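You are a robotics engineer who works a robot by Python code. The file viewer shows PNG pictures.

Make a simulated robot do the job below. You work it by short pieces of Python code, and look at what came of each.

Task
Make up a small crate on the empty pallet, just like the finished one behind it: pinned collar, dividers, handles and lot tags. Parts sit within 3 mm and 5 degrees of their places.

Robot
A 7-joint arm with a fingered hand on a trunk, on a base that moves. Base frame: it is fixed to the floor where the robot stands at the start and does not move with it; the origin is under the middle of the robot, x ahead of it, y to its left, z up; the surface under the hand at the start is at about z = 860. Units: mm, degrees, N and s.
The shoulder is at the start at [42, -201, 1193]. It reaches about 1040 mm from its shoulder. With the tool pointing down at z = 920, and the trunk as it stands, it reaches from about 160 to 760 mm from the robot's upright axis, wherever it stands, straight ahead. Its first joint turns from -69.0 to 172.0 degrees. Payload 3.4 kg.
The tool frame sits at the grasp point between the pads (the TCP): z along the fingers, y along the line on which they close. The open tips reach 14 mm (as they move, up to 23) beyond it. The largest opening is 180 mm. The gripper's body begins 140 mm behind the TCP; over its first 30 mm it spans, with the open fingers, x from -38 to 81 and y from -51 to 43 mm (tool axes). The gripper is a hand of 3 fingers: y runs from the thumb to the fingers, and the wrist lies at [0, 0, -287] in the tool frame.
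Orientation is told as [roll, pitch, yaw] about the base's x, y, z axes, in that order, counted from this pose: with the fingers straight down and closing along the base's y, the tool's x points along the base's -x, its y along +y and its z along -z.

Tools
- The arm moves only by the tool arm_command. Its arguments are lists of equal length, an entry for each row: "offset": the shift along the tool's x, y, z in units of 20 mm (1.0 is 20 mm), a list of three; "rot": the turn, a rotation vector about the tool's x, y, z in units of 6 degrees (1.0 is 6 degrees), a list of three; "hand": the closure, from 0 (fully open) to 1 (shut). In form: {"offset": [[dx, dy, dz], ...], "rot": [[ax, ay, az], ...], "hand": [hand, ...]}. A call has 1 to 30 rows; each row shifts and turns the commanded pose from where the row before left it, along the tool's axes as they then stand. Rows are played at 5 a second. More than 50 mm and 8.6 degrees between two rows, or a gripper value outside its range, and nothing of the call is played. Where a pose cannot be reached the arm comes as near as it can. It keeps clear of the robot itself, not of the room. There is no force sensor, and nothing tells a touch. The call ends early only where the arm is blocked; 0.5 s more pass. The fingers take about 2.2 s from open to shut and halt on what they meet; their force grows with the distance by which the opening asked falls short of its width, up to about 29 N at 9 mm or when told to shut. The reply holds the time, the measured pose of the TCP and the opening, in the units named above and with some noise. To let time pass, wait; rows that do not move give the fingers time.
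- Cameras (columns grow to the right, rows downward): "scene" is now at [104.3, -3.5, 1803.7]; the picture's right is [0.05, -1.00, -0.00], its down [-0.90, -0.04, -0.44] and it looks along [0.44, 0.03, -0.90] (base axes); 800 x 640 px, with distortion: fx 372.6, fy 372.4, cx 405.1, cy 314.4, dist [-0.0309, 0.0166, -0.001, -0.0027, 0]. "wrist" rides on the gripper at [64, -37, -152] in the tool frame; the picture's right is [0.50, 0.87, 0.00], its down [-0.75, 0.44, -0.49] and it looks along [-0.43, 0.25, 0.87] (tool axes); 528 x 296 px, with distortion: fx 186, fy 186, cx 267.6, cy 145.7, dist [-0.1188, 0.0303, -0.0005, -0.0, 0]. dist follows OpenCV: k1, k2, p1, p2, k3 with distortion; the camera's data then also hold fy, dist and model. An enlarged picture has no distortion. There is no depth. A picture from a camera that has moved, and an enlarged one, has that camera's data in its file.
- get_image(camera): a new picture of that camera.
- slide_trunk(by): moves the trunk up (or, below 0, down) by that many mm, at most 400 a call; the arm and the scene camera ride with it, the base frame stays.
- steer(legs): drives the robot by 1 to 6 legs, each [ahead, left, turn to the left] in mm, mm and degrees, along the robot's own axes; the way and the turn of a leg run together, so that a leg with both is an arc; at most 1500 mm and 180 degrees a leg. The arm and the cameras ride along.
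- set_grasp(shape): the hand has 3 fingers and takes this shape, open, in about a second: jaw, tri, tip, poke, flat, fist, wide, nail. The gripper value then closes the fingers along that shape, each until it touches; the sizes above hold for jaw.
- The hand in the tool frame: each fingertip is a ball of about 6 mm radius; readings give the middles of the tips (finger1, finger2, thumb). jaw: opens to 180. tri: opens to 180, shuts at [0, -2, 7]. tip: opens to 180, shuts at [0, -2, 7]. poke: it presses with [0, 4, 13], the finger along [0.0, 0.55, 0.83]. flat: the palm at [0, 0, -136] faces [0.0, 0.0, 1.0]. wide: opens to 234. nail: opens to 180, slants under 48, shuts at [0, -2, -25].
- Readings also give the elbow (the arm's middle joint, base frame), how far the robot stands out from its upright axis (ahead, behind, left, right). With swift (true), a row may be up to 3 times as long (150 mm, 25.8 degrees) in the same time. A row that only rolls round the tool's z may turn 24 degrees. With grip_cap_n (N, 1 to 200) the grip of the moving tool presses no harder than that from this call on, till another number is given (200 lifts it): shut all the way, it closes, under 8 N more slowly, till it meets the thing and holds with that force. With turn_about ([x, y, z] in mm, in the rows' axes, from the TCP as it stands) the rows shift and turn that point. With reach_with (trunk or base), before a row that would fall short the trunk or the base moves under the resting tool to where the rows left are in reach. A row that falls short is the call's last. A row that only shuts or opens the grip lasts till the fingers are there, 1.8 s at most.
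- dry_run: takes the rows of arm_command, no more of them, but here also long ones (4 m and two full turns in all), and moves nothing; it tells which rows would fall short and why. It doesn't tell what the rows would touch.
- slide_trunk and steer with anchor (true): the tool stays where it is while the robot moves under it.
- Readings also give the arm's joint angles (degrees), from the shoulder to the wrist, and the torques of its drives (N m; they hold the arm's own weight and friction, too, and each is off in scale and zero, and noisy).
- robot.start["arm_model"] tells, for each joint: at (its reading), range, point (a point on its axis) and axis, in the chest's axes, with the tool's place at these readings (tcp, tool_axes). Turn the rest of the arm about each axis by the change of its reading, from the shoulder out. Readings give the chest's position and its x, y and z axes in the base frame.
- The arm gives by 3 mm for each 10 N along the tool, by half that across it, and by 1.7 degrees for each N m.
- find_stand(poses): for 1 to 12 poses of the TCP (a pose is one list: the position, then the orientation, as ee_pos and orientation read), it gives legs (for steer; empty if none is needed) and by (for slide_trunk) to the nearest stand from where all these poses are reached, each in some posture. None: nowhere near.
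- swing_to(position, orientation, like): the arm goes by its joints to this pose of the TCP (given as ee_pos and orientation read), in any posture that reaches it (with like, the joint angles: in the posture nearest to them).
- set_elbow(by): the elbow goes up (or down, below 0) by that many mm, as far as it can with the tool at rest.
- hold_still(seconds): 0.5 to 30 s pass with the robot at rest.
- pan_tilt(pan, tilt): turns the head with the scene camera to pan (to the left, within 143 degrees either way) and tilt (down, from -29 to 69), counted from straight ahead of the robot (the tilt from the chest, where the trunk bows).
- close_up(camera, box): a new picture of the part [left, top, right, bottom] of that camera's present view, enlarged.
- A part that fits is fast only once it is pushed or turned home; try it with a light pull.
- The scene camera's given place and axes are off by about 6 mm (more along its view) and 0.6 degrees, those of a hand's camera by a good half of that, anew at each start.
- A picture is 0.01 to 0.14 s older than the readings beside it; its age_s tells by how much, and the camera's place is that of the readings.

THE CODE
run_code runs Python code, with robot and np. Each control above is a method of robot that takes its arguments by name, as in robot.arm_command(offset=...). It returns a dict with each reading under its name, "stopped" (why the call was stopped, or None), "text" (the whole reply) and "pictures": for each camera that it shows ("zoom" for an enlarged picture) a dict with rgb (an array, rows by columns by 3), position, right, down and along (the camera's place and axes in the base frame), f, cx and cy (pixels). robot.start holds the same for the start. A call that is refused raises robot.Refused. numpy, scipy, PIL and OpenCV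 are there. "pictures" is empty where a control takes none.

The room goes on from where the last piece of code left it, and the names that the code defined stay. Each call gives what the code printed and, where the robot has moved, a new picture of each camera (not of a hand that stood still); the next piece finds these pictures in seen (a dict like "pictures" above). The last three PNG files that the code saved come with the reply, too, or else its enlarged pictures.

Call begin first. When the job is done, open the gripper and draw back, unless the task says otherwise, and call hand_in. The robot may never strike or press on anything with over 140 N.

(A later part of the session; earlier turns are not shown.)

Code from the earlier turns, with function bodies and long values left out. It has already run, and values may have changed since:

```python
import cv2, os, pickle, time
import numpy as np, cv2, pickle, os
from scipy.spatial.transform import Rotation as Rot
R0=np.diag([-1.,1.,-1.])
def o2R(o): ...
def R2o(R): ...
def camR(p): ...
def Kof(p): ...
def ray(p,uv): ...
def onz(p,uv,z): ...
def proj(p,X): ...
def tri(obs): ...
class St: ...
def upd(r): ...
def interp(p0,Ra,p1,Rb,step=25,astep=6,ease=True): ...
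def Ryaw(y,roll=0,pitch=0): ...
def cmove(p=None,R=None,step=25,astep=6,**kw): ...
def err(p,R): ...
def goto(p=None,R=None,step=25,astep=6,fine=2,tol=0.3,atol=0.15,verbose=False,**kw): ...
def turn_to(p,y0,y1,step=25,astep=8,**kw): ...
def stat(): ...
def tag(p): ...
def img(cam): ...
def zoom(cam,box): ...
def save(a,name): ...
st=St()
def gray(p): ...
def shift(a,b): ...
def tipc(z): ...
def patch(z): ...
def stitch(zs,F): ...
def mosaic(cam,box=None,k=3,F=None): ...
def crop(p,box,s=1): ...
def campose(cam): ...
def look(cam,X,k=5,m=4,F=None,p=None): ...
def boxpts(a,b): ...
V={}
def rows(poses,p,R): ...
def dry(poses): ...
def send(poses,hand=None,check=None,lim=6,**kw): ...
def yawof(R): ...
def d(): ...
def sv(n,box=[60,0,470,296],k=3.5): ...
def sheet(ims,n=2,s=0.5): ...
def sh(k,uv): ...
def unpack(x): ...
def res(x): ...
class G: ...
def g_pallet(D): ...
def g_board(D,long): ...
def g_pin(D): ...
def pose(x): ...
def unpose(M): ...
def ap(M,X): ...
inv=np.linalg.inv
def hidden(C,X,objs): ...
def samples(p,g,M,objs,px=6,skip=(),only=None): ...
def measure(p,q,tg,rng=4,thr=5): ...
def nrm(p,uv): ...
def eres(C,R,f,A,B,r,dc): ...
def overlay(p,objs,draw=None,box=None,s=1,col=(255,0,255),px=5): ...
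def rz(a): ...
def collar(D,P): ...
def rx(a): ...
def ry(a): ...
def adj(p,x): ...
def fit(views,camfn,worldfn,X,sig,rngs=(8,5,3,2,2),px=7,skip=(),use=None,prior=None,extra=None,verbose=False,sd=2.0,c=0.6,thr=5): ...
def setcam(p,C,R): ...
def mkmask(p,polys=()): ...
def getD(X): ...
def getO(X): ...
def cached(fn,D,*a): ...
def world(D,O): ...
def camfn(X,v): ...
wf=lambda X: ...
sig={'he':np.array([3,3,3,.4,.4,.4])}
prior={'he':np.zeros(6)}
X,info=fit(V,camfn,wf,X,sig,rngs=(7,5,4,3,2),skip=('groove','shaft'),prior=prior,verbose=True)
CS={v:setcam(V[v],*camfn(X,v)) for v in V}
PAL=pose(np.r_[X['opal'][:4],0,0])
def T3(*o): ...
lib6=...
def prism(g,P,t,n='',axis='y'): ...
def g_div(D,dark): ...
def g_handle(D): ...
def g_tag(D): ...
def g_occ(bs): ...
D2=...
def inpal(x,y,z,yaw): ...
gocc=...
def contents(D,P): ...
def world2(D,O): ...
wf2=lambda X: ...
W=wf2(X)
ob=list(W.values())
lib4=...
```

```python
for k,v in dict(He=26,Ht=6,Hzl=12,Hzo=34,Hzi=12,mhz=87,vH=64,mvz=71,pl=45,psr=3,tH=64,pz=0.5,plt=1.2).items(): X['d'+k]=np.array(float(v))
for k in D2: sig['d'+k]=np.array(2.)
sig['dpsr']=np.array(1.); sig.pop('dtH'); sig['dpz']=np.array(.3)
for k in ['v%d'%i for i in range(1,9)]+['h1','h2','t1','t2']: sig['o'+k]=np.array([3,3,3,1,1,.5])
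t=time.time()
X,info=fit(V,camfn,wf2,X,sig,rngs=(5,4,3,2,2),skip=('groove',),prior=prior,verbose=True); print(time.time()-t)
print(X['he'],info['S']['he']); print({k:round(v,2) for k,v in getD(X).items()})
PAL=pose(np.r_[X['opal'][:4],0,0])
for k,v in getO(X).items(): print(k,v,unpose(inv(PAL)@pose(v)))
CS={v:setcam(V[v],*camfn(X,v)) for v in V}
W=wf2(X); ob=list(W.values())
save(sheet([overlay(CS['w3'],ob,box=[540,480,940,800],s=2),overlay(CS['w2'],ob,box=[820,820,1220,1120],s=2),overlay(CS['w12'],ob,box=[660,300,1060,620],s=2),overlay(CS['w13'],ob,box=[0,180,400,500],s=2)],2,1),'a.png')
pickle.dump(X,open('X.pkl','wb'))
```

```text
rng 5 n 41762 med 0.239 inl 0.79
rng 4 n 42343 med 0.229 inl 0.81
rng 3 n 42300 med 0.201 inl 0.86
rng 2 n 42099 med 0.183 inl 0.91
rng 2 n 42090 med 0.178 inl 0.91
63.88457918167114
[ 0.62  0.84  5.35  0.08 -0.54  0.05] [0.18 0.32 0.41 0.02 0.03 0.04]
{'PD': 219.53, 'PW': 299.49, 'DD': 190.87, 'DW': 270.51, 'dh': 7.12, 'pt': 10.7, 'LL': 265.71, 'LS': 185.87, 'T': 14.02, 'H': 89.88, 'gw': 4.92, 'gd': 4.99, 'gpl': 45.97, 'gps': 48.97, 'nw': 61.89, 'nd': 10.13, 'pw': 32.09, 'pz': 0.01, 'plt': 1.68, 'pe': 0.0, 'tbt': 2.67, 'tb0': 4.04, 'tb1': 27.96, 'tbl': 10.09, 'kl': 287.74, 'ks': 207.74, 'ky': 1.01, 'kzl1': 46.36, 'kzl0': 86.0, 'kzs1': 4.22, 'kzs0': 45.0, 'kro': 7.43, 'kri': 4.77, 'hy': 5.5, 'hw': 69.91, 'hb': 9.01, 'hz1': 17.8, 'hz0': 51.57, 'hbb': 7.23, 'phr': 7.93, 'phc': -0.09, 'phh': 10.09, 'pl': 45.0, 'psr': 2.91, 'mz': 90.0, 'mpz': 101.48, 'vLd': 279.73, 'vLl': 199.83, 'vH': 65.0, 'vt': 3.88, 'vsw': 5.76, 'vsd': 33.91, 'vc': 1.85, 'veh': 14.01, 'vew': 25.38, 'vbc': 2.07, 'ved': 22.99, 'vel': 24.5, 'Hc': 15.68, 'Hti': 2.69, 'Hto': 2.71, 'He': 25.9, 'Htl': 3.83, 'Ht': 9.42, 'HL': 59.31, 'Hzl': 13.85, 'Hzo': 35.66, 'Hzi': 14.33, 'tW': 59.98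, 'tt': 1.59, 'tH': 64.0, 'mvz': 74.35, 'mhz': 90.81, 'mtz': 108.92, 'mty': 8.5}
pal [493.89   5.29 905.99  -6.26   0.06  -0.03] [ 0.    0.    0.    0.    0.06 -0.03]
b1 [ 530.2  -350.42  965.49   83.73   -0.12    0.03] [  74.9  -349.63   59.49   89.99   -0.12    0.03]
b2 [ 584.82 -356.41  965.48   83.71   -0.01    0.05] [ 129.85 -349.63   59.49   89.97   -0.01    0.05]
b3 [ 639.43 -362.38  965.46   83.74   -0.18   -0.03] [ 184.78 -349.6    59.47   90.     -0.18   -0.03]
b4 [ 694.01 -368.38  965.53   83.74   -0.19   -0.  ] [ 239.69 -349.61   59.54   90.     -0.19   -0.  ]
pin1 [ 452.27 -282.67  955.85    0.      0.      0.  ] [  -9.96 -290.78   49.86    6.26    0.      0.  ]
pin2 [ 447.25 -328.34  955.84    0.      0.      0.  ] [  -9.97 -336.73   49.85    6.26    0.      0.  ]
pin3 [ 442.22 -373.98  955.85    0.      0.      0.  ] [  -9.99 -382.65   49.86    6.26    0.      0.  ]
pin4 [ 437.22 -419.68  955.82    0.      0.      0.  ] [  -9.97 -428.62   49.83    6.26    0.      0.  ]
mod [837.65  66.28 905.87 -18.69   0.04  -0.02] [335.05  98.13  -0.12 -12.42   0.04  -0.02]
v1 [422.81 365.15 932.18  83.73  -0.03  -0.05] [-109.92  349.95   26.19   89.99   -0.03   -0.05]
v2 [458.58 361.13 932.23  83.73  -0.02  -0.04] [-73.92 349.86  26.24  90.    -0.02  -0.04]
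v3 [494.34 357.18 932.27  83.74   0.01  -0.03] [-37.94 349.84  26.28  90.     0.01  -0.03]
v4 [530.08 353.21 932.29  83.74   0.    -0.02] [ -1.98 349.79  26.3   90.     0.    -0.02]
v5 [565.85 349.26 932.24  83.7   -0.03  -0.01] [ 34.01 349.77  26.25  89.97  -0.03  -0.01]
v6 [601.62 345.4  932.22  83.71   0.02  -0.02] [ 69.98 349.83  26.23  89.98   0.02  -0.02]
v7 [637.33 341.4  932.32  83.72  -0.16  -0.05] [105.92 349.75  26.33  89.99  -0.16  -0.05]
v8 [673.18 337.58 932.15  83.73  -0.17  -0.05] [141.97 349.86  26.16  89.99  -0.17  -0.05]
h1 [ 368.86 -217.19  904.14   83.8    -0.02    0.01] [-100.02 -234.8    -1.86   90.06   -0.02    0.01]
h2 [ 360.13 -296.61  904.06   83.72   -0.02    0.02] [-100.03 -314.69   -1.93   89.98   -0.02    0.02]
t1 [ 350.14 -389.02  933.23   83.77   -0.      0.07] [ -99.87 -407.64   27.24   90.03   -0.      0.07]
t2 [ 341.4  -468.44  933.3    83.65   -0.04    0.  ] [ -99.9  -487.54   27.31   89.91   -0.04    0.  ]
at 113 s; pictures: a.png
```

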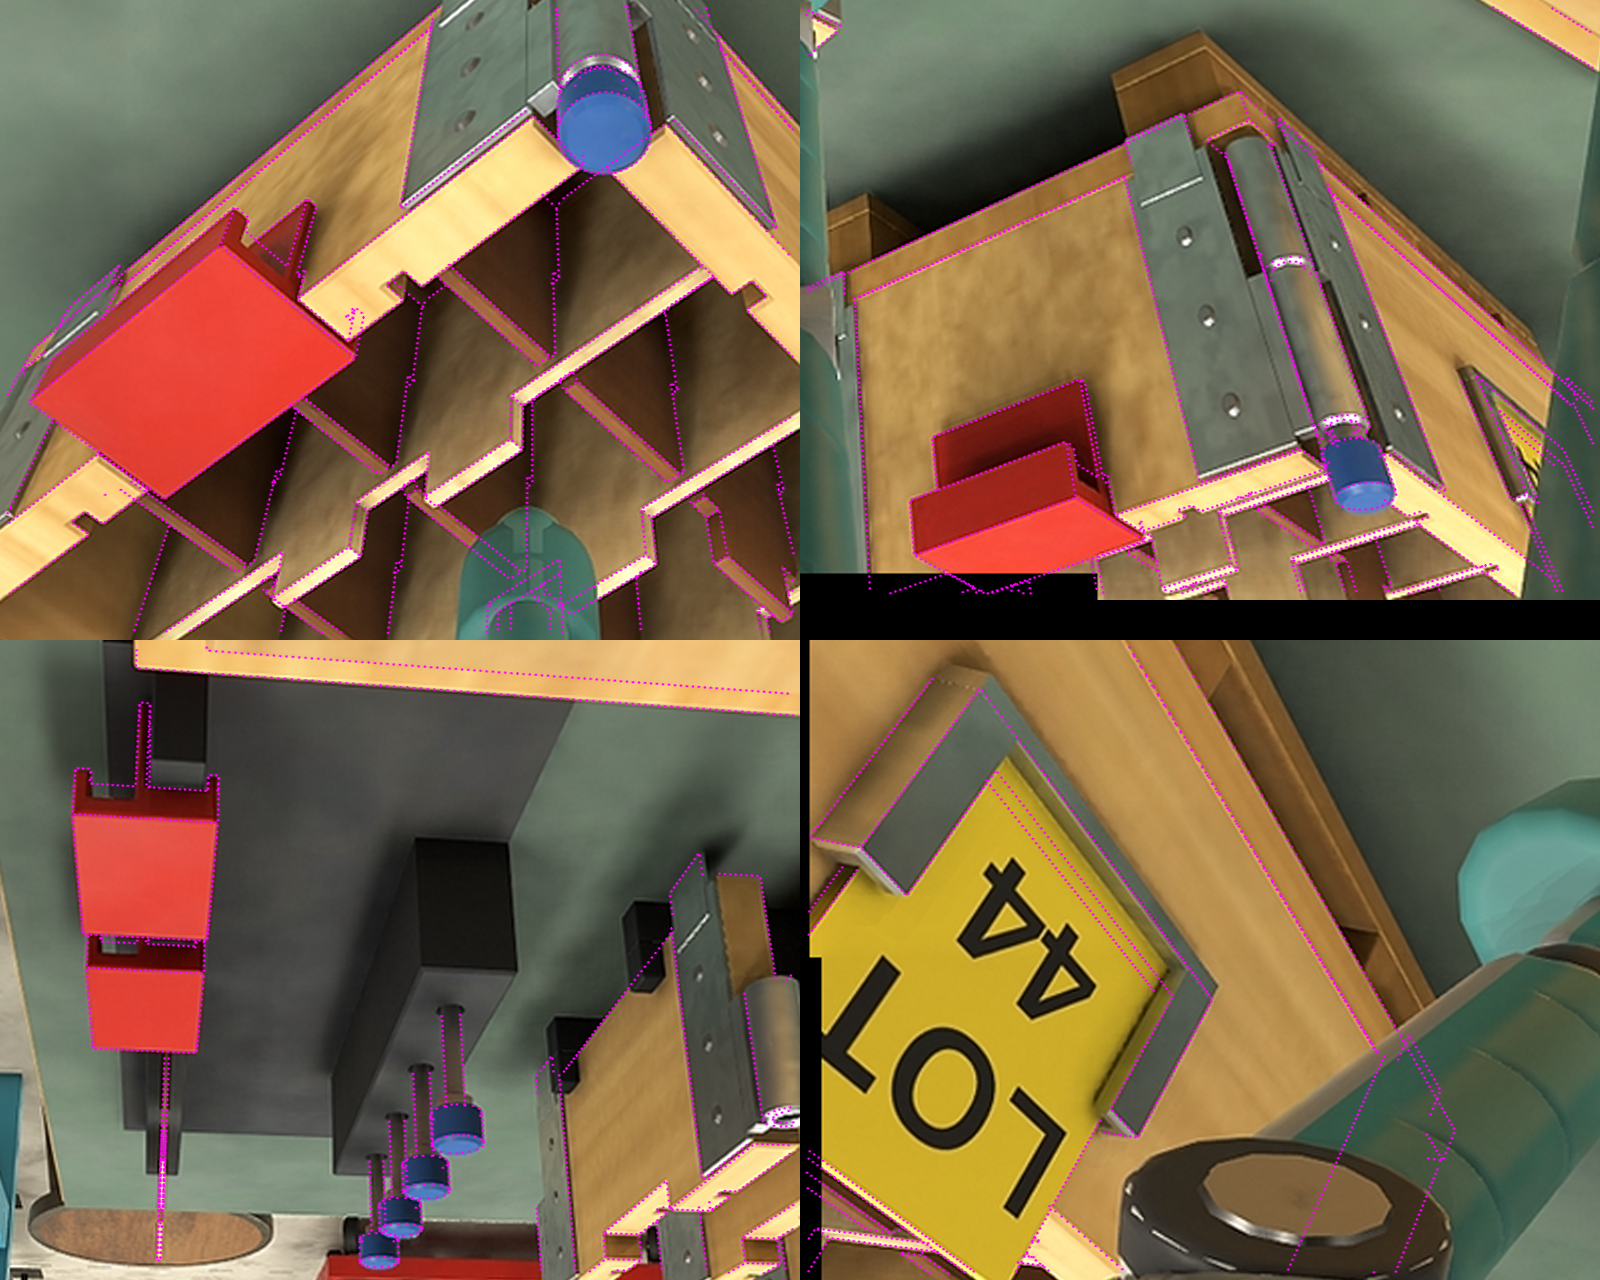

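```python
cmove([490,0,1060],Ryaw(83.74))
def grip(h,n=1,**kw):
    send([(st.cp,st.cR)]*n,hand=h,**kw); return st.r['grip_width'],np.array(st.r['fingertips'])
FT={}
for h in [0.3,0.5,0.6,0.7,0.75,0.8,0.85,0.9,0.95,1.0]:
    grip(h); w,f=grip(h,3); print(h,w,f.tolist()); FT[h]=(w,f)
    if h==0.85: a1=zoom('wrist',[180,95,356,195]); s1=look('scene',boxpts([450,-40,1040],[530,40,1150]),k=6)
a2=zoom('wrist',[180,95,356,195]); s2=look('scene',boxpts([450,-40,1040],[530,40,1150]),k=6)
save(sheet([a1,a2,s1,s2],2,1),'a.png')
```

```text
0.3 126.5 [[60.4, 35.0, 7.3], [-59.8, 34.9, 7.8], [0.1, -68.9, 6.5]]
0.5 89.6 [[45.5, 24.7, 6.7], [-43.8, 25.5, 7.0], [-0.2, -52.1, 6.7]]
0.6 71.3 [[36.7, 21.7, 6.6], [-36.3, 21.0, 7.0], [0.1, -41.5, 7.2]]
0.7 53.3 [[28.7, 17.4, 7.0], [-28.9, 16.8, 7.4], [-0.6, -33.2, 6.7]]
0.75 44.7 [[24.6, 13.0, 6.7], [-24.6, 13.9, 7.0], [-0.3, -28.7, 6.4]]
0.8 34.5 [[20.6, 11.9, 8.0], [-21.1, 12.6, 8.3], [0.3, -24.9, 7.9]]
0.85 28.4 [[17.5, 9.7, 7.7], [-16.6, 8.8, 7.5], [0.1, -20.6, 7.0]]
0.9 17.0 [[13.2, 6.0, 7.2], [-12.7, 7.9, 6.9], [0.2, -14.8, 7.2]]
0.95 8.2 [[9.0, 6.1, 8.1], [-9.1, 4.8, 6.6], [-0.2, -10.7, 6.9]]
1.0 0.0 [[2.8, 3.7, 7.7], [-3.6, 3.0, 7.2], [-0.1, -2.5, 4.8]]
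at 135 s; pictures: scene, wrist, a.png
```

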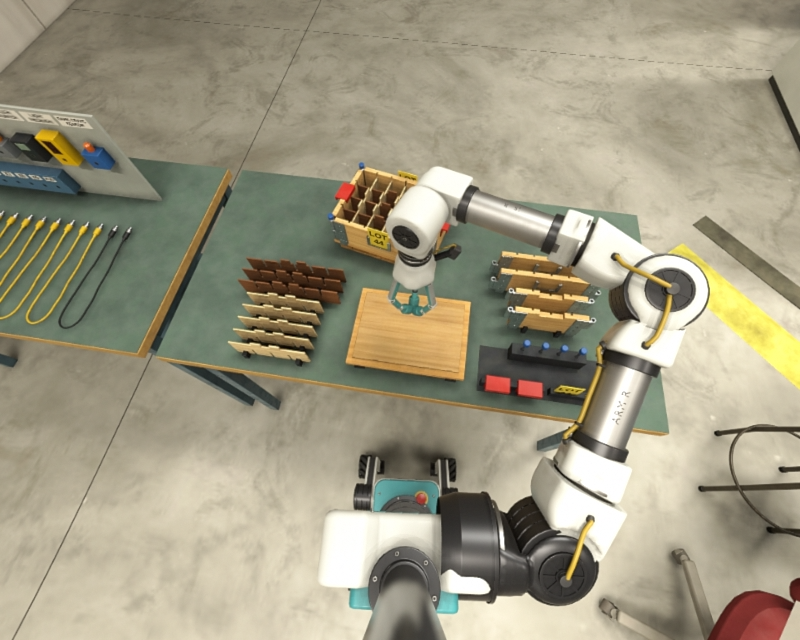

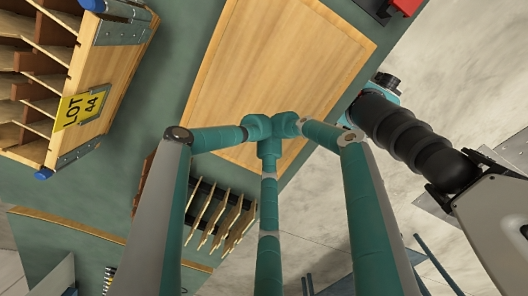

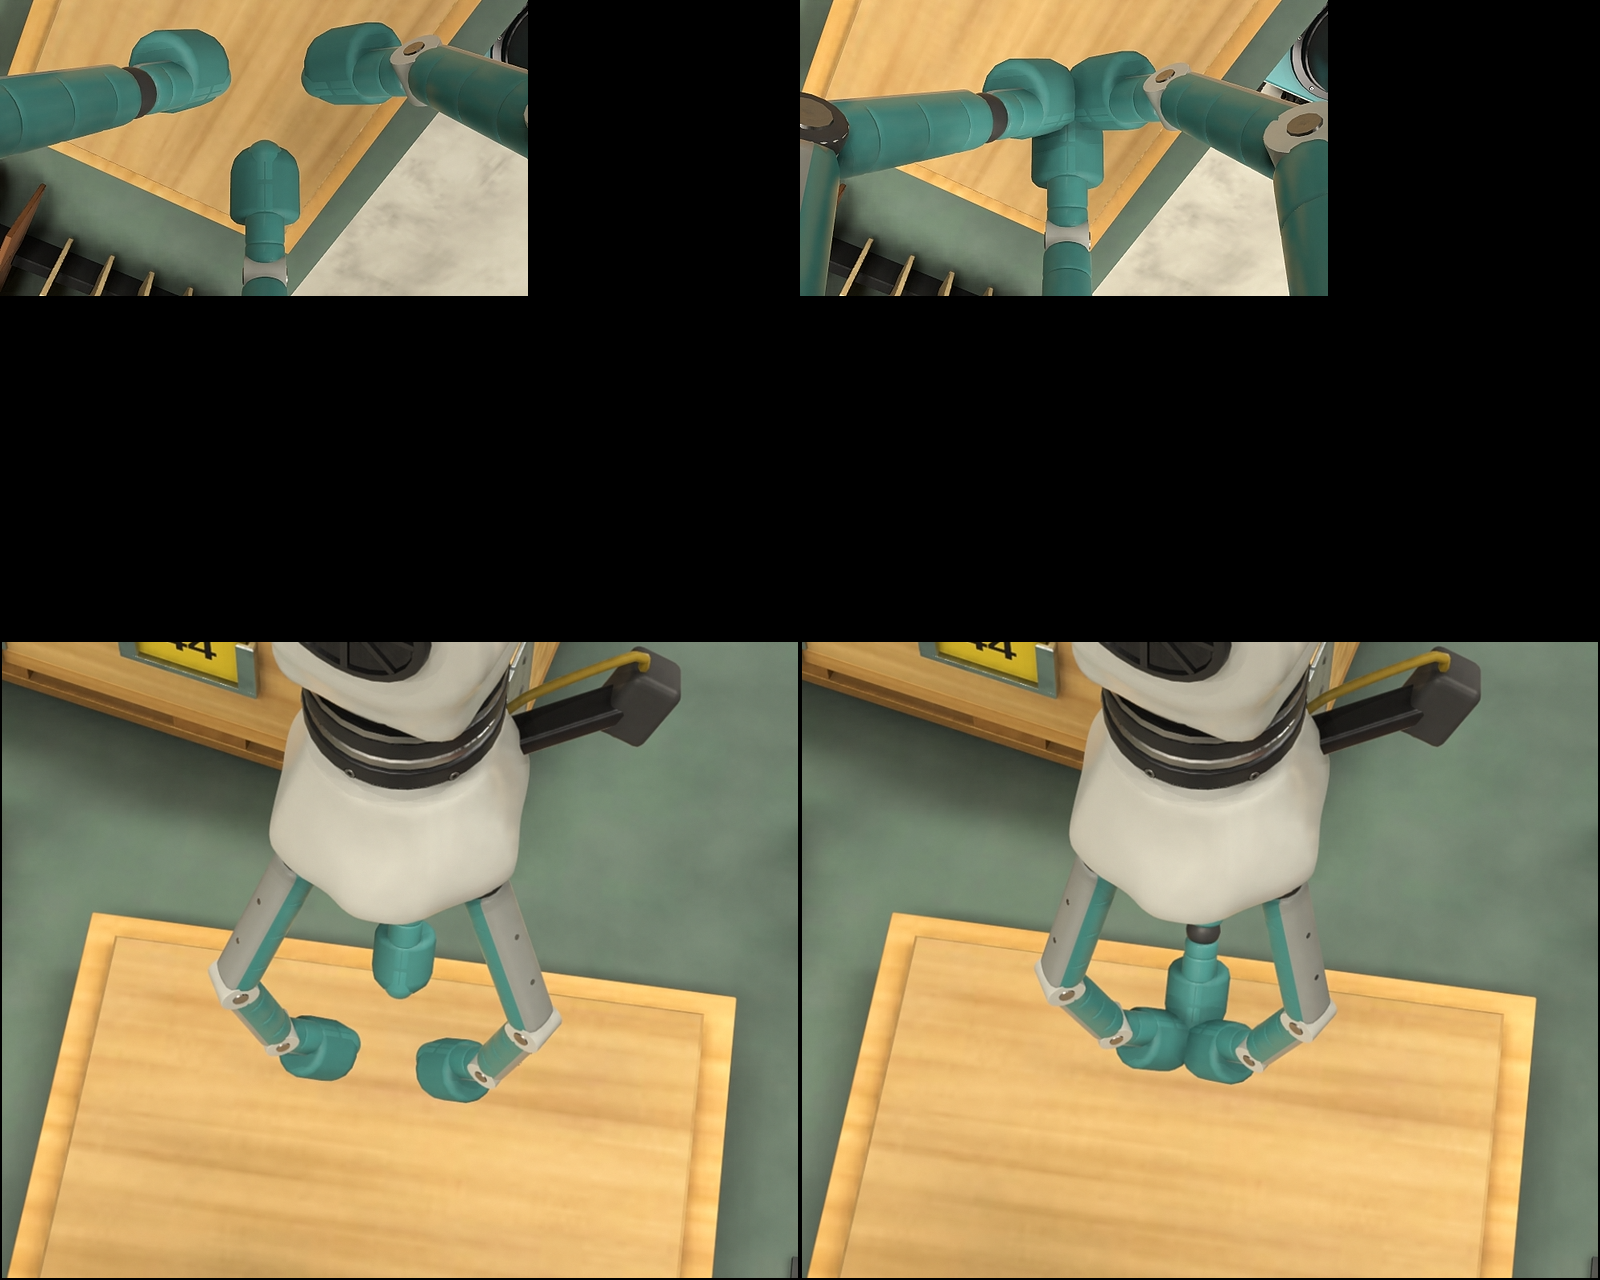

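```python
HE=X['he'].copy()
def wcam(p): return adj(p,HE)
def tips_ov(p,r=6):
    im=p['rgb'].copy()
    for t in np.array(p['rd']['fingertips']):
        P=p['tp']+p['tR']@t; uv=proj(p,P)[0]; rr=r*p['f']/((P-p['position'])@p['along'])
        cv2.circle(im,(int(uv[0]),int(uv[1])),int(rr),(255,0,255),1,cv2.LINE_AA)
    return im
ims=[crop(dict(wcam(V['w4']),rgb=tips_ov(wcam(V['w4']))),[300,200,828,496])['rgb'],crop(dict(wcam(V['w4']),rgb=tips_ov(wcam(V['w4']))),[540,680,1068,976])['rgb'],tips_ov(wcam(a1))]
for shp in ['tri','tip','nail']:
    upd(robot.set_grasp(shape=shp)); st.hand=0; print(shp,st.r['fingertips'])
    for h in [0.7,0.85,1.0]:
        grip(h); w,f=grip(h,3); print(h,w,f.tolist())
        if h==0.85: ims.append(tips_ov(wcam(zoom('wrist',[180,95,356,195]))))
save(sheet(ims,3,1),'a.png')
upd(robot.set_grasp(shape='jaw')); st.hand=0; stat()
```

```text
tri [[76.2, 43.8, 10.0], [-79.7, 46.3, 9.5], [0.6, -93.1, 8.7]]
0.7 54.2 [[29.1, 16.7, 6.8], [-28.9, 17.0, 6.5], [0.2, -34.4, 7.6]]
0.85 28.8 [[16.8, 9.7, 6.9], [-16.8, 10.4, 7.5], [-0.4, -19.8, 6.8]]
1.0 0.1 [[4.8, 4.2, 6.9], [-1.4, 4.7, 7.7], [0.2, -1.4, 5.4]]
tip [[78.2, 44.3, 10.0], [-79.8, 46.7, 9.2], [0.1, -94.3, 8.3]]
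0.7 51.9 [[30.0, 16.1, 7.7], [-27.7, 17.3, 8.2], [0.2, -33.0, 7.6]]
0.85 25.8 [[16.8, 8.8, 7.6], [-17.3, 10.4, 6.6], [0.1, -20.0, 8.2]]
1.0 0.0 [[1.9, 4.9, 7.7], [-3.7, 2.8, 7.3], [0.1, -0.9, 5.5]]
nail [[77.3, 45.1, 9.7], [-74.9, 42.9, 10.2], [0.6, -89.3, 9.1]]
0.7 54.0 [[29.1, 17.0, -17.0], [-29.0, 16.7, -16.7], [-0.3, -33.0, -17.0]]
0.85 27.0 [[16.8, 9.4, -24.4], [-17.1, 10.1, -24.7], [-0.1, -20.0, -25.4]]
1.0 0.0 [[4.3, 3.9, -25.5], [-4.5, 3.0, -26.2], [-0.2, -3.0, -26.1]]
pos [ 489.6   -0.1 1060. ] ori [0.0, -0.1, 83.4] meas-cmd [-0.4 -0.1  0. ] w 179.4 J [122.5, 24.6, -105.1, 93.2, -64.7, 86.4, 70.9] T [27.54, 0.09, 12.97, -3.17, 0.9, -0.09, -0.06]
at 161 s; pictures: scene, wrist, a.png
```

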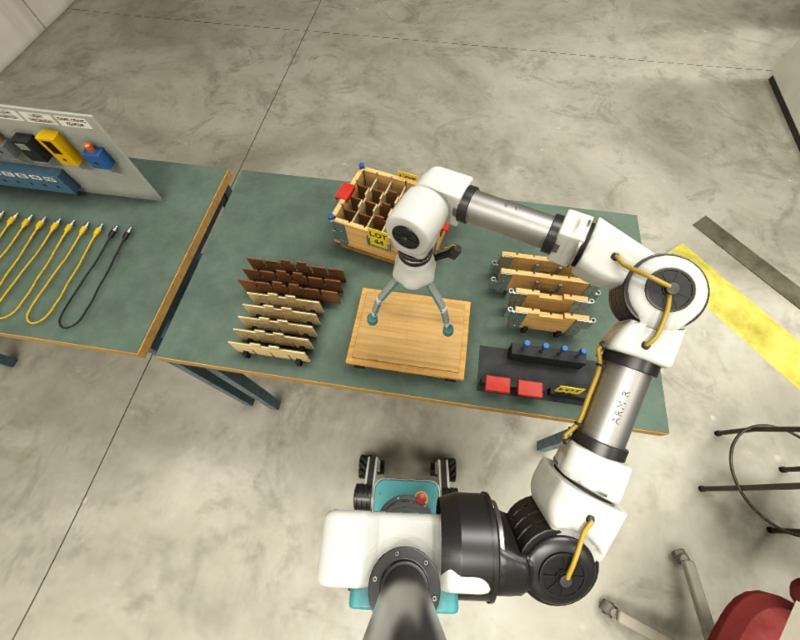

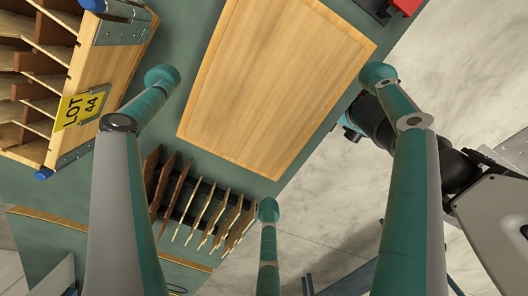

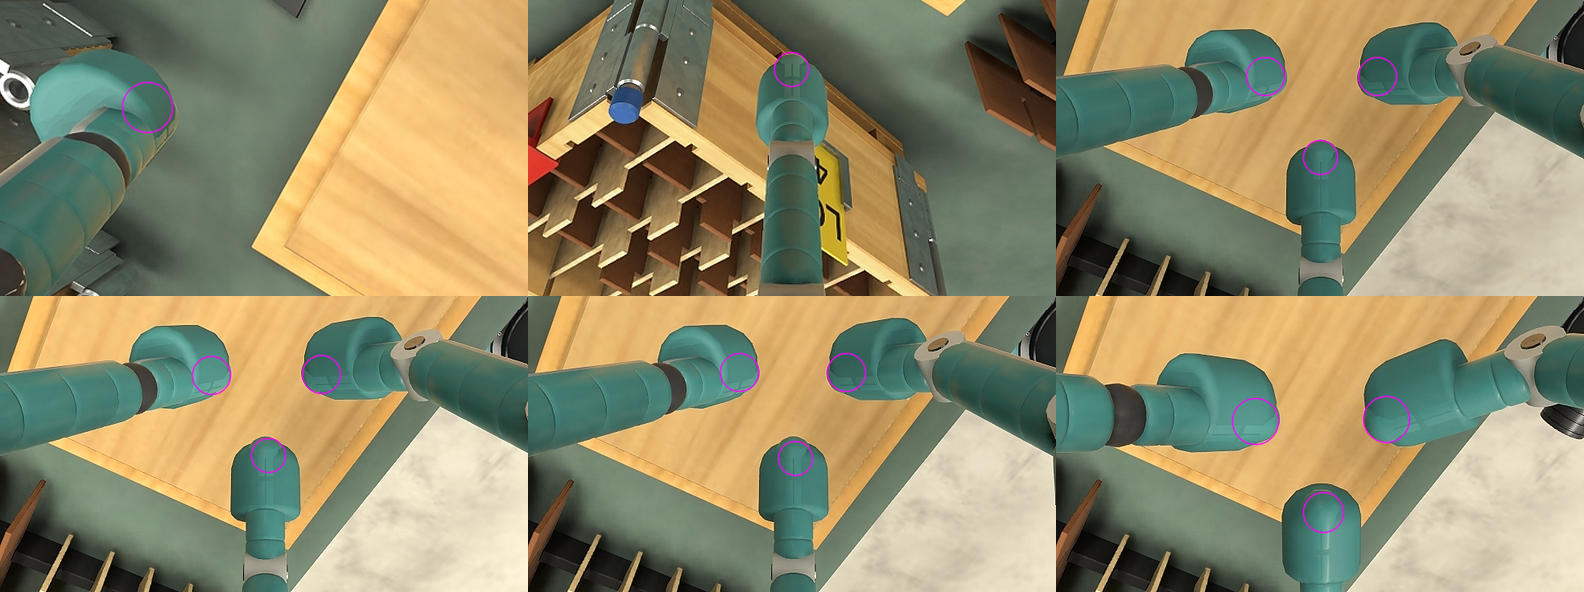

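```python
rd=dict(LL=266,LS=186,T=14,H=90,gw=5,gd=5,gpl=46,gps=49,nw=62,nd=10,kl=288,ks=208,ky=1,tbl=10,tb0=4,tb1=28,hw=70,hb=9,ved=23,vel=24.5,veh=14,tW=60,tH=66)
for k,v in rd.items(): X['d'+k]=np.array(float(v)); sig.pop('d'+k,None)
sig['dtH']=np.array(3.)
X,info=fit(V,camfn,wf2,X,sig,rngs=(2,2),skip=('groove',),prior=prior,verbose=True,px=9)
print(X['he']); D=getD(X); O=getO(X); print({k:round(v,2) for k,v in D.items() if k not in rd})
PAL=pose(np.r_[X['opal'][:4],0,0]); HE=X['he'].copy(); SE=X['cs1'].copy()
for k in ['pal','b1','b4','pin1','v1','v8','h1','t1']: print(k,O[k],unpose(inv(PAL)@pose(O[k])))
pickle.dump(X,open('X.pkl','wb'))
CS={v:setcam(V[v],*camfn(X,v)) for v in V}
print('table',onz(CS['s1'],[(1416,1069)],863), T3(('s1',(1416,1069)),('w1',(655,595)),('w2',(1069,516))))
YA=O['pal'][3]
TG=collar(D,PAL); TG.update(contents(D,PAL))
for k,M in TG.items(): print(k,unpose(M))
for k in ['b3','b4','v1','v6','v8','t2','h1']:
    p=O[k][:3]; print(k,dry(interp(st.cp,st.cR,p+[0,0,120],Ryaw(YA+90))+interp(p+[0,0,120],Ryaw(YA+90),p,Ryaw(YA+90))))
```

```text
rng 2 n 33758 med 0.18 inl 0.91
rng 2 n 33710 med 0.178 inl 0.92
[ 0.61  0.76  5.31  0.08 -0.54  0.05]
{'PD': 219.75, 'PW': 299.8, 'DD': 191.05, 'DW': 270.89, 'dh': 7.17, 'pt': 10.71, 'pw': 31.95, 'pz': 0.49, 'plt': 1.89, 'pe': 0.0, 'tbt': 2.71, 'kzl1': 46.4, 'kzl0': 86.0, 'kzs1': 4.19, 'kzs0': 45.0, 'kro': 7.45, 'kri': 4.83, 'hy': 5.54, 'hz1': 17.8, 'hz0': 51.6, 'hbb': 7.28, 'phr': 7.94, 'phc': -0.08, 'phh': 10.09, 'pl': 45.0, 'psr': 2.93, 'mz': 90.0, 'mpz': 101.61, 'vLd': 280.04, 'vLl': 200.08, 'vH': 65.08, 'vt': 3.89, 'vsw': 5.76, 'vsd': 33.96, 'vc': 1.81, 'vew': 25.47, 'vbc': 2.12, 'Hc': 15.7, 'Hti': 2.7, 'Hto': 2.69, 'He': 25.92, 'Htl': 3.82, 'Ht': 9.61, 'HL': 59.3, 'Hzl': 13.88, 'Hzo': 35.75, 'Hzi': 14.37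, 'tt': 1.59, 'mvz': 74.46, 'mhz': 90.95, 'mtz': 109.05, 'mty': 8.5}
pal [493.88   5.38 905.68  -6.26   0.06  -0.03] [-0.    0.    0.   -0.    0.06 -0.03]
b1 [ 530.2  -350.69  965.18   83.74   -0.16   -0.01] [  74.94 -349.98   59.5    90.     -0.16   -0.01]
b4 [ 694.22 -368.69  965.26   83.75   -0.2    -0.01] [ 239.94 -349.98   59.58   90.01   -0.2    -0.01]
pin1 [ 452.21 -282.87  955.63    0.      0.      0.  ] [  -9.99 -291.08   49.94    6.26    0.      0.  ]
v1 [422.72 365.56 931.93  83.73  -0.05  -0.06] [-110.02  350.27   26.24   89.99   -0.05   -0.06]
v8 [673.29 337.97 931.96  83.73  -0.2   -0.05] [142.06 350.17  26.27  89.99  -0.2   -0.05]
h1 [ 368.72 -217.36  903.9    83.8    -0.06    0.  ] [-100.12 -235.06   -1.78   90.06   -0.06    0.  ]
t1 [ 350.02 -389.29  933.02   83.78   -0.01    0.11] [ -99.96 -408.01   27.33   90.04   -0.01    0.11]
[ 477.49 -184.28  862.65] pal [   4.39 -190.31  -43.03] [0.4 0.5 0.2]
table [[ 477.76 -184.06  863.  ]] [ 477.49 -184.28  862.65]
N [391.5   16.61 995.68  83.74   0.     0.  ]
F [596.27  -5.86 995.68 -96.26   0.     0.  ]
L [509.48 147.53 995.68  -6.26   0.     0.  ]
R [ 478.29 -136.77  995.68  173.74    0.      0.  ]
D0 [445.18  10.72 980.14  83.74   0.     0.  ]
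D1 [493.88   5.38 980.14  83.74   0.     0.  ]
D2 [542.59   0.03 980.14  83.74   0.     0.  ]
V0 [483.85 -86.07 980.14  -6.26   0.     0.  ]
V1 [488.87 -40.35 980.14  -6.26   0.     0.  ]
V2 [493.88   5.38 980.14  -6.26   0.     0.  ]
V3 [498.9   51.1  980.14  -6.26   0.     0.  ]
V4 [503.92  96.83 980.14  -6.26   0.     0.  ]
HL [509.48 147.53 996.64  -6.26   0.     0.  ]
HR [ 478.29 -136.77  996.64  173.74    0.      0.  ]
TN [ 383.05   17.54 1014.73   83.74    0.      0.  ]
TF [ 604.72   -6.78 1014.73  -96.26    0.      0.  ]
b3 None
b4 None
v1 row 16, 17, 18 (row 16: joint 2 at its end (1 is at the shoulder); short by 14.0 mm and 0.0 degrees; no clear posture reaches the last pose from here; it does with the base 71.0 mm ahead and 71.0 to the left; it does with the tool turned by [12.0, 9.0, 0.0] degrees about the base axes; with reach_with the robot looks for a place from which the rows are in reach)
v6 row 14, 15, 16, 17, 18 (row 14: joint 2 at its end (1 is at the shoulder); short by 15.0 mm and 0.0 degrees; no clear posture reaches the last pose from here; it does with the base 71.0 mm ahead and 71.0 to the left; it does with the tool turned by [30.0, -3.0, 0.0] degrees about the base axes; with reach_with the robot looks for a place from which the rows are in reach)
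v8 row 13, 14, 15, 16, 17, 18, 19 (row 13: joint 2 at its end (1 is at the shoulder); short by 7.0 mm and 0.0 degrees; no clear posture reaches the last pose from here; it does with the base 200.0 mm ahead and 0.0 to the left; it does with the tool turned by [19.0, -23.0, 0.0] degrees about the base axes; with reach_with the robot looks for a place from which the rows are in reach)
t2 None
h1 None
at 161 s; pictures: scene, wrist
```

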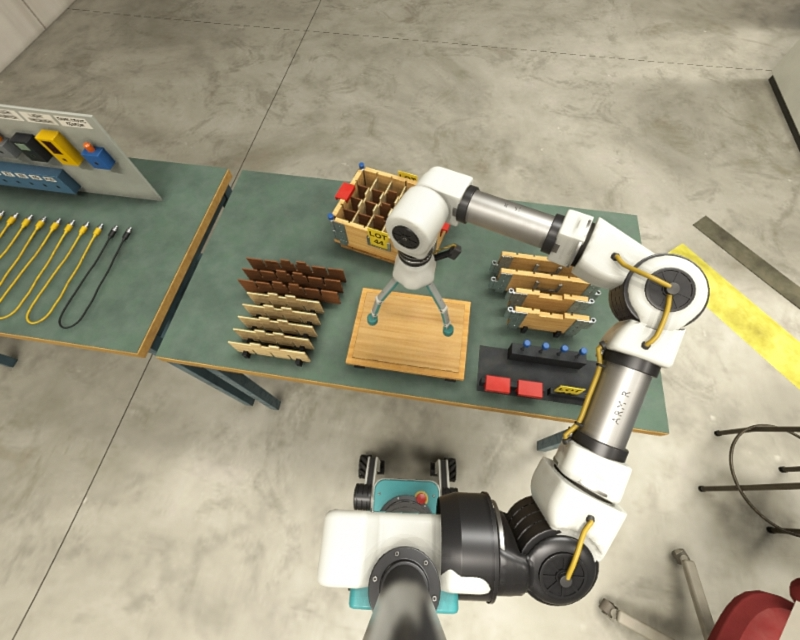

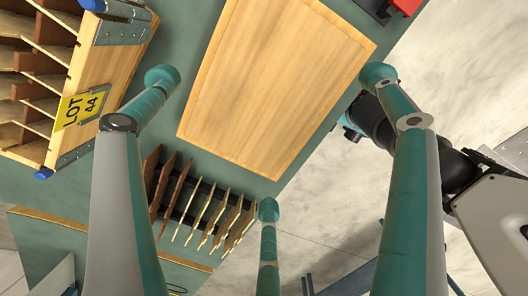

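```python
def M4(p,R):
    M=np.eye(4);M[:3,:3]=R;M[:3,3]=p;return M
Ms=[inv(M4(V[v]['tp'],V[v]['tR']))@M4(V[v]['position'],camR(V[v])) for v in V if v[0]=='w']
TC0=M4(np.mean([m[:3,3] for m in Ms],0),Rot.from_matrix([m[:3,:3] for m in Ms]).mean().as_matrix()); print(TC0)
TC=TC0@M4(HE[:3],Rot.from_rotvec(HE[3:],degrees=True).as_matrix())
WS=wf2(X)
WS['pal']=(WS['pal'][0],PAL)
lib7=r'''
def M4(p,R):
    M=np.eye(4);M[:3,:3]=R;M[:3,3]=p;return M
def dM(x): return M4(x[:3],Rot.from_rotvec(x[3:6],degrees=True).as_matrix())
def undM(M): return np.r_[M[:3,3],Rot.from_matrix(M[:3,:3]).as_rotvec(degrees=True)]
def Tcmd(): return M4(st.cp,st.cR)
def Tread(): return M4(st.p,st.R)
def fingermask(p):
    a=cv2.GaussianBlur(p['rgb'],(0,0),1.5).astype(np.float32)
    teal=((a[...,1]-a[...,0])>0.30*a[...,1]+3)&((a[...,2]-a[...,0])>0.22*a[...,1]+2)&(a[...,2]<1.25*a[...,1])
    teal=cv2.morphologyEx(teal.astype(np.uint8),cv2.MORPH_OPEN,np.ones((5,5),np.uint8))
    m=p['valid'].astype(np.uint8)&(1-teal)
    p['mask']=cv2.erode(m,np.ones((11,11),np.uint8))>0
def shots(wbox=(60,0,470,296),spts=None,wk=3.5,sk=5.5):
    vs={}
    if wbox is not None: vs['w']=mosaic('wrist',list(wbox),k=wk)
    if spts is not None: vs['s']=look('scene',spts,k=sk,p=adj(img('scene'),SE))
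    for p in vs.values(): fingermask(p)
    return vs
def solve(vs,free={},held=None,rngs=(8,5,3,2,2),use=None,skip=('groove',),hsig=(1.5,1.5,1.5,2,2,2),px=6,wsig=(.8,.8,.8,.15,.15,.15),verbose=False,thr=5):
    """free: name->sigma6 (own frame). held: name (pose = tool@st.G). Updates WS, st.T (true tool), st.G"""
    Y={};sg={};base={}
    for v,p in vs.items():
        if v[0]=='w':
            Tr=M4(p['tp'],p['tR']); Tc=M4(p['position'],camR(p))@inv(TC0); Tr[:3,3]=(Tr[:3,3]+Tc[:3,3])/2
            base[v]=st.B@Tr@TC; sg['c'+v]=np.array(wsig)
        else:
            q=adj(p,SE); base[v]=st.B@M4(q['position'],camR(q)); sg['c'+v]=np.array([2,2,2,.2,.2,.2])
        Y['c'+v]=np.zeros(6)
    for k in free: Y['o'+k]=np.zeros(6); sg['o'+k]=np.array(free[k],float)
    if held: Y['h']=np.zeros(6); sg['h']=np.array(hsig,float)
    def cf(Y,v):
        M=base[v]@dM(Y['c'+v]); return M[:3,3],M[:3,:3]
    tool=lambda Y: base['w']@dM(Y['cw'])@inv(TC) if 'w' in vs else st.B@Tread()
    def wf(Y):
        W=dict(WS)
        for k in free: W[k]=(WS[k][0],WS[k][1]@dM(Y['o'+k]))
        if held: W[held]=(WS[held][0],tool(Y)@st.G@dM(Y['h']))
        return W
    Y,info=fit(vs,cf,wf,Y,sg,rngs=rngs,px=px,skip=skip,use=use,verbose=verbose,thr=thr)
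    W=wf(Y); WS.update(W); st.T=tool(Y); st.vs={v:setcam(p,*cf(Y,v)) for v,p in vs.items()}; st.info=info; st.Y=Y
    if held: st.G=st.G@dM(Y['h'])
    q={}
    for k in list(free)+([held] if held else []):
        j=info['keys'].index(k); o=''
        for v,m in info['ms'].items():
            r=info['r'][v][(m[0]>=info['off'][j])&(m[0]<info['off'][j+1])]
            o+=' %s:n%d/inl%.2f'%(v,len(r),(np.abs(r)<1).mean() if len(r) else 0)
        q[k]=o
    st.q=q
    st.E=undM(M4(st.T[:3,3]-ap(st.B,st.cp),st.T[:3,:3]@(st.B[:3,:3]@st.cR).T))
    print('fit med %.2f inl %.2f'%(info['med'],info['inl']),'true-cmd',st.E,q)
    return Y
def rel(k,T): return undM(inv(T)@WS[k][1])
def showfit(keys,pts=None,name='a.png',size=780,views=None,m=25):
    ims=[]
    for v,p in st.vs.items():
        if views and v not in views: continue
        P=np.concatenate([ap(WS[k][1],WS[k][0].E.reshape(-1,3)) for k in keys]) if pts is None else np.array(pts,float)
        uv=proj(p,P); H,W=p['rgb'].shape[:2]
        b=np.r_[np.clip(uv.min(0)-m,0,[W,H]),np.clip(uv.max(0)+m,0,[W,H])]; s=min(size/max(b[2]-b[0],1),size/max(b[3]-b[1],1),4)
        ims.append(overlay(p,list(WS.values()),[WS[k] for k in keys],box=b,s=s,px=7))
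    H=max(i.shape[0] for i in ims)
    out=np.concatenate([np.pad(i,((0,H-i.shape[0]),(0,4),(0,0))) for i in ims],1)
    if name: save(out,name)
    return out
def toW(T): return inv(st.B)@T
def moveT(T,step=25,astep=6,**kw):
    """command tool to world pose T (no correction)"""
    T=toW(T); return cmove(T[:3,3],T[:3,:3],step,astep,**kw)
def nudge(v,step=25,**kw): return cmove(st.cp+st.B[:3,:3].T@np.array(v,float),None,step,**kw)
def correct(Tnow,Twant,step=25,**kw):
    T=inv(st.B)@Twant@inv(Tnow)@st.B@Tcmd(); return cmove(T[:3,3],T[:3,:3],step,**kw)
def tr(x,y,z): return pose([x,y,z])
F0=M4(np.zeros(3),R0)
def grip(h,n=1,**kw):
    send([(st.cp,st.cR)]*n,hand=h,**kw); return st.r['grip_width'],np.array(st.r['fingertips'])
def settle(n=2): send([(st.cp,st.cR)]*n)
'''
open('lib7.py','w').write(lib7); exec(lib7); st.B=np.eye(4)
# grasp frame: tool in part frame
GR=tr(0,4.3,-3)@F0
grip(0.78)
Tg=WS['b4'][1]@GR
print(unpose(Tg@F0))
cmove([600,-330,1070]); moveT(tr(0,0,45)@Tg); settle(); stat()
vs=shots(spts=boxpts([620,-520,880],[720,-200,1030]))
t=time.time(); solve(vs); print(time.time()-t, undM(inv(Tg)@st.T))
showfit(['b1','b2','b3','b4']); save(vs['w']['rgb']//2+vs['w']['mask'][...,None].astype(np.uint8)*100,'m.jpg')
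```

```text
[[   0.5    -0.75   -0.43   64.31]
 [   0.87    0.44    0.25  -36.84]
 [   0.     -0.49    0.87 -152.28]
 [   0.      0.      0.      1.  ]]
[ 689.95 -368.22  962.25   83.75   -0.2    -0.01]
pos [ 688.8 -369.3 1007.4] ori [0.0, -0.1, 83.4] meas-cmd [-1.15 -1.08  0.15] w 39.4 J [112.6, 42.1, -111.0, 50.6, -74.5, 92.1, 12.9] T [30.67, -3.8, 10.95, -2.42, 0.87, -0.1, -0.06]
fit med 0.21 inl 0.88 true-cmd [-0.8   0.11  0.81  0.07  0.17 -0.33] {}
3.8038649559020996 [ -0.04   0.64 -45.82  -0.18  -0.05   0.33]
at 171 s; pictures: scene, wrist, a.png
```

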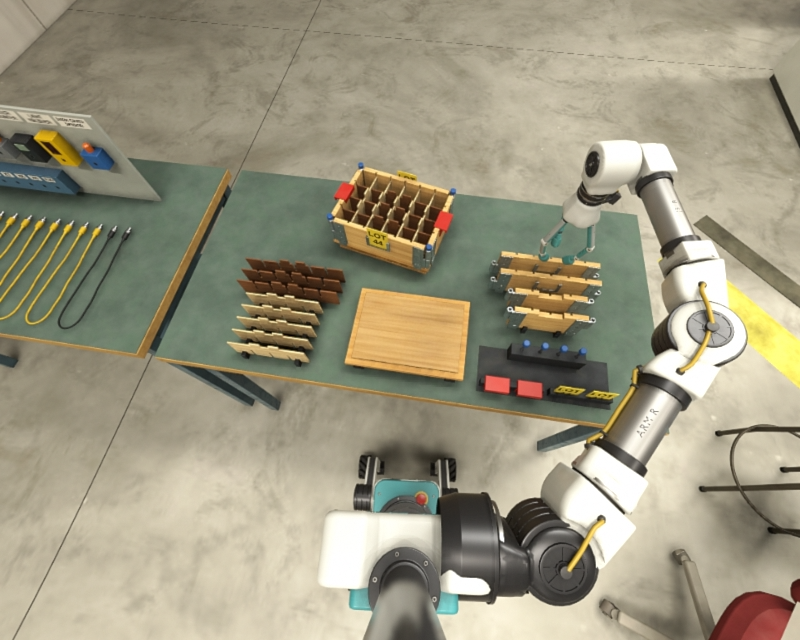

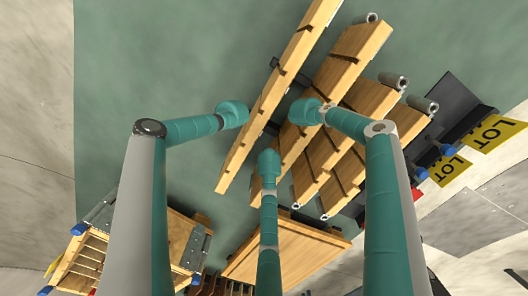

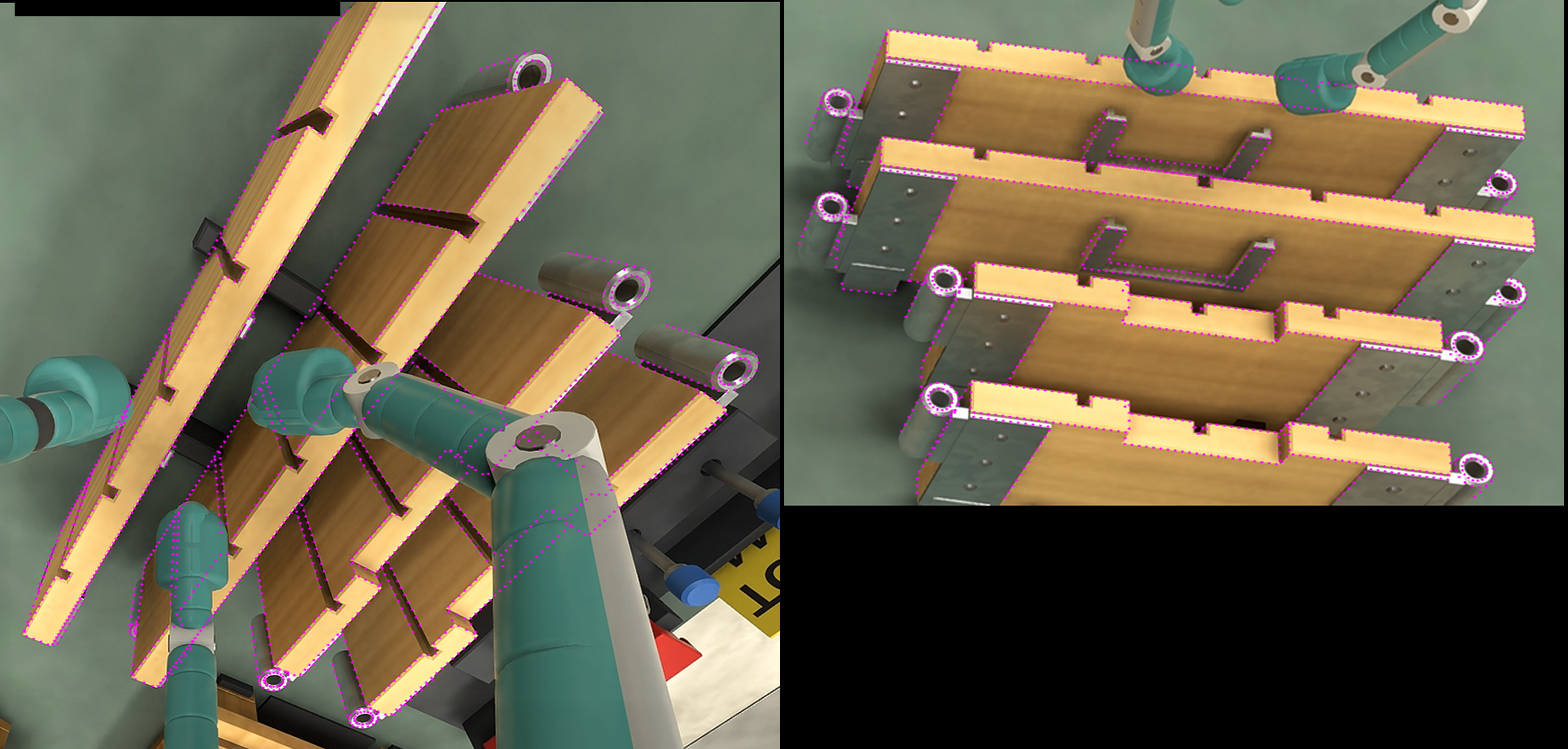

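```python
correct(st.T,Tg,step=10); settle(); stat()
for h in [0.84,0.88,0.92,1.0]:
    grip(h); w,f=grip(h,2); print(h,w,f.tolist(),st.r['joint torques'])
stat()
vs=shots(spts=boxpts([620,-520,880],[720,-200,1030]))
solve(vs,free={'b4':[1,1,1,1,1,1]}); print('moved',st.Y['ob4'],'G',undM(inv(st.T)@WS['b4'][1]@F0))
showfit(['b4'])
```

```text
pos [ 690.2 -366.8  962.5] ori [-0.4, -0.1, 83.9] meas-cmd [-0.55  1.53  1.07] w 39.4 J [107.2, 43.0, -110.4, 52.2, -75.6, 86.8, 13.2] T [30.96, -2.53, 11.46, -1.85, 0.89, -0.11, -0.01]
0.84 29.2 [[18.6, 9.7, 7.1], [-17.8, 11.2, 6.8], [-0.3, -21.3, 7.2]] [30.74, -3.04, 11.06, -1.84, 0.86, -0.13, -0.02]
0.88 18.8 [[12.7, 7.1, 5.3], [-12.7, 7.9, 6.8], [0.3, -13.7, 6.7]] [29.88, -2.59, 11.0, -2.11, 0.89, -0.21, -0.07]
0.92 15.4 [[11.3, 6.1, 6.2], [-10.7, 6.0, 6.5], [-0.6, -12.7, 7.0]] [30.29, -1.96, 10.94, -2.17, 0.8, -0.14, -0.02]
1.0 13.6 [[4.0, 4.9, 4.3], [-2.5, 4.9, 5.2], [0.2, -11.1, 6.2]] [31.93, -2.69, 11.76, -2.03, 0.96, 0.06, -0.08]
pos [ 690.  -368.6  959.7] ori [-0.5, -0.1, 83.9] meas-cmd [-0.75 -0.27 -1.73] w 13.6 J [107.2, 43.2, -110.4, 52.6, -75.7, 86.6, 13.4] T [31.93, -2.69, 11.76, -2.03, 0.96, 0.06, -0.08]
fit med 0.24 inl 0.87 true-cmd [-0.28  0.71 -0.68  0.23 -0.18 -0.15] {'b4': ' w:n367/inl0.77 s:n353/inl0.87'}
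moved [ 0.   -0.83  1.21  0.8   0.04  0.19] G [ 0.65 -4.71 -5.67 -1.13  0.23 -0.02]
at 181 s; pictures: scene, wrist, a.png
```

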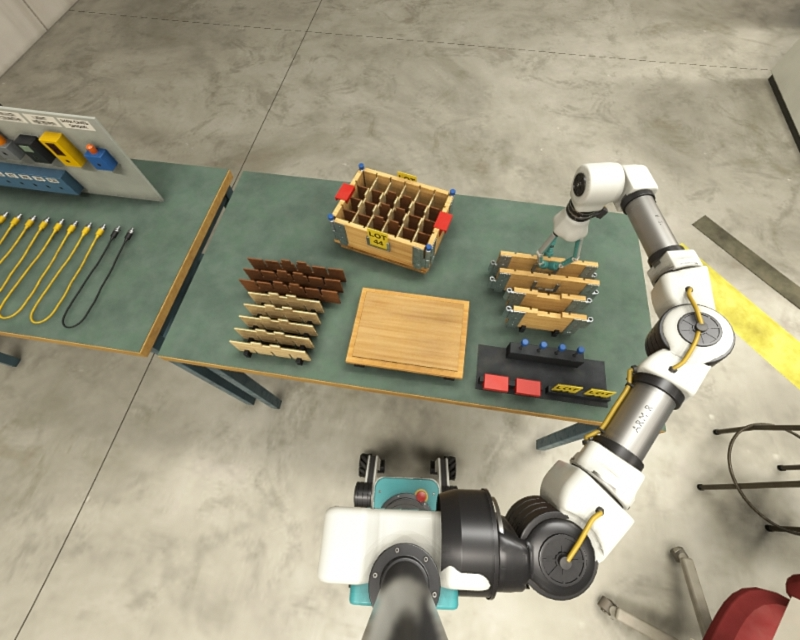

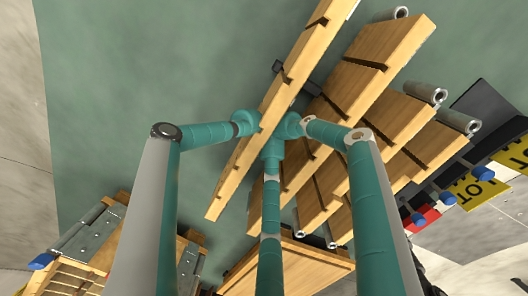

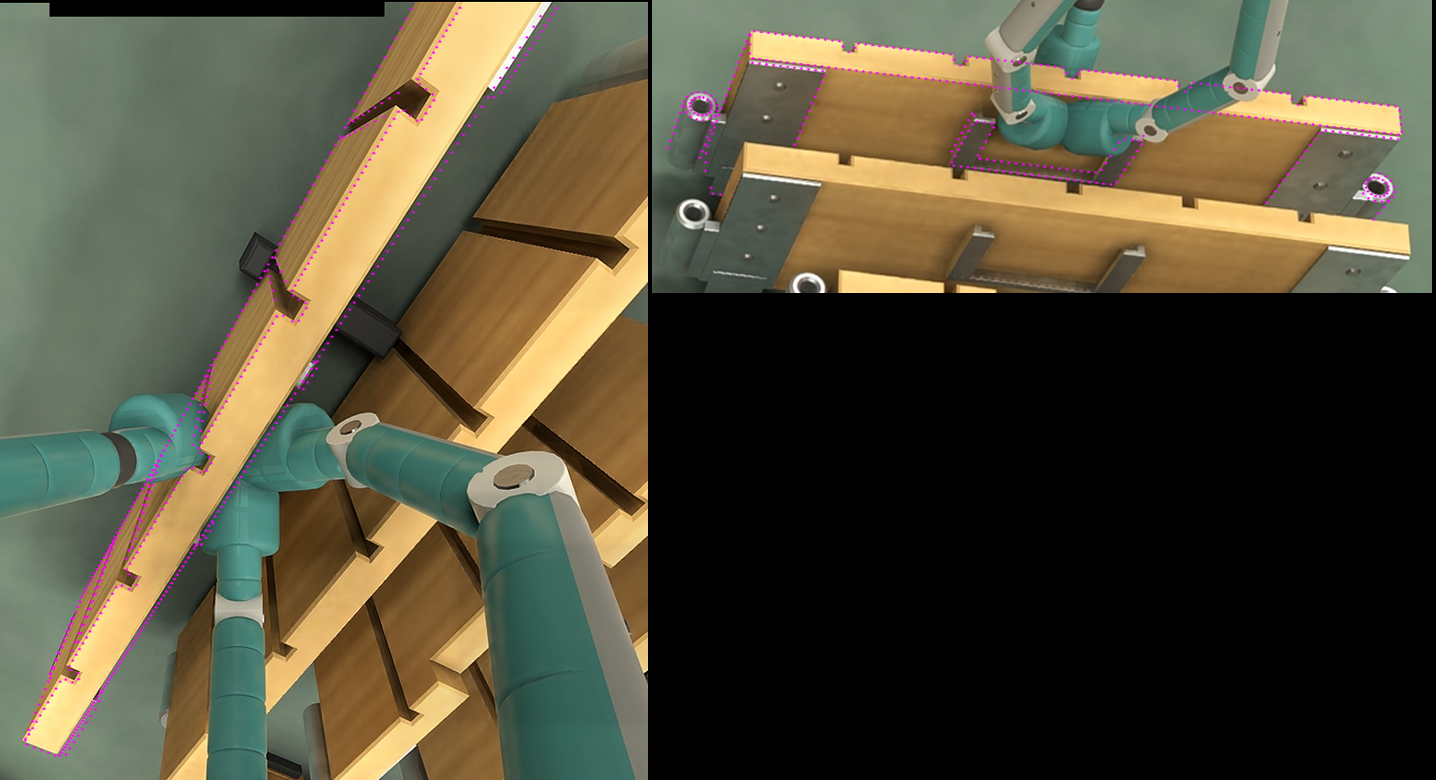

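```python
solve(vs,free={'b4':[3,3,3,3,3,3]},rngs=(10,8,5,3,2,2)); print('moved',st.Y['ob4'],'G',undM(inv(st.T)@WS['b4'][1]@F0))
z=zoom('wrist',[224,105,312,155]); z=setcam(z,st.vs['w']['position'],camR(st.vs['w'])); z['tp']=st.T[:3,3]; z['tR']=st.T[:3,:3]
z['rgb']=tips_ov(z)
im=overlay(z,list(WS.values()),[WS['b4']],s=1.5)
im2=showfit(['b4'],name=None,views=['w'])
z2=look('scene',[st.p],k=6,p=adj(img('scene'),SE)); uv=proj(adj(z2,SE),st.p)[0]
save(sheet([im,im2,crop(z2,[uv[0]-130,uv[1]-100,uv[0]+130,uv[1]+60],3)],3,0.7),'a.png')
```

```text
fit med 0.20 inl 0.88 true-cmd [-0.3   0.7  -0.71  0.24 -0.18 -0.16] {'b4': ' w:n473/inl0.92 s:n352/inl0.82'}
moved [-0.19 -0.94 -1.04  0.68 -0.08  0.01] G [ 0.82 -5.65 -4.64 -1.81  0.16 -0.03]
at 181 s; pictures: a.png
```

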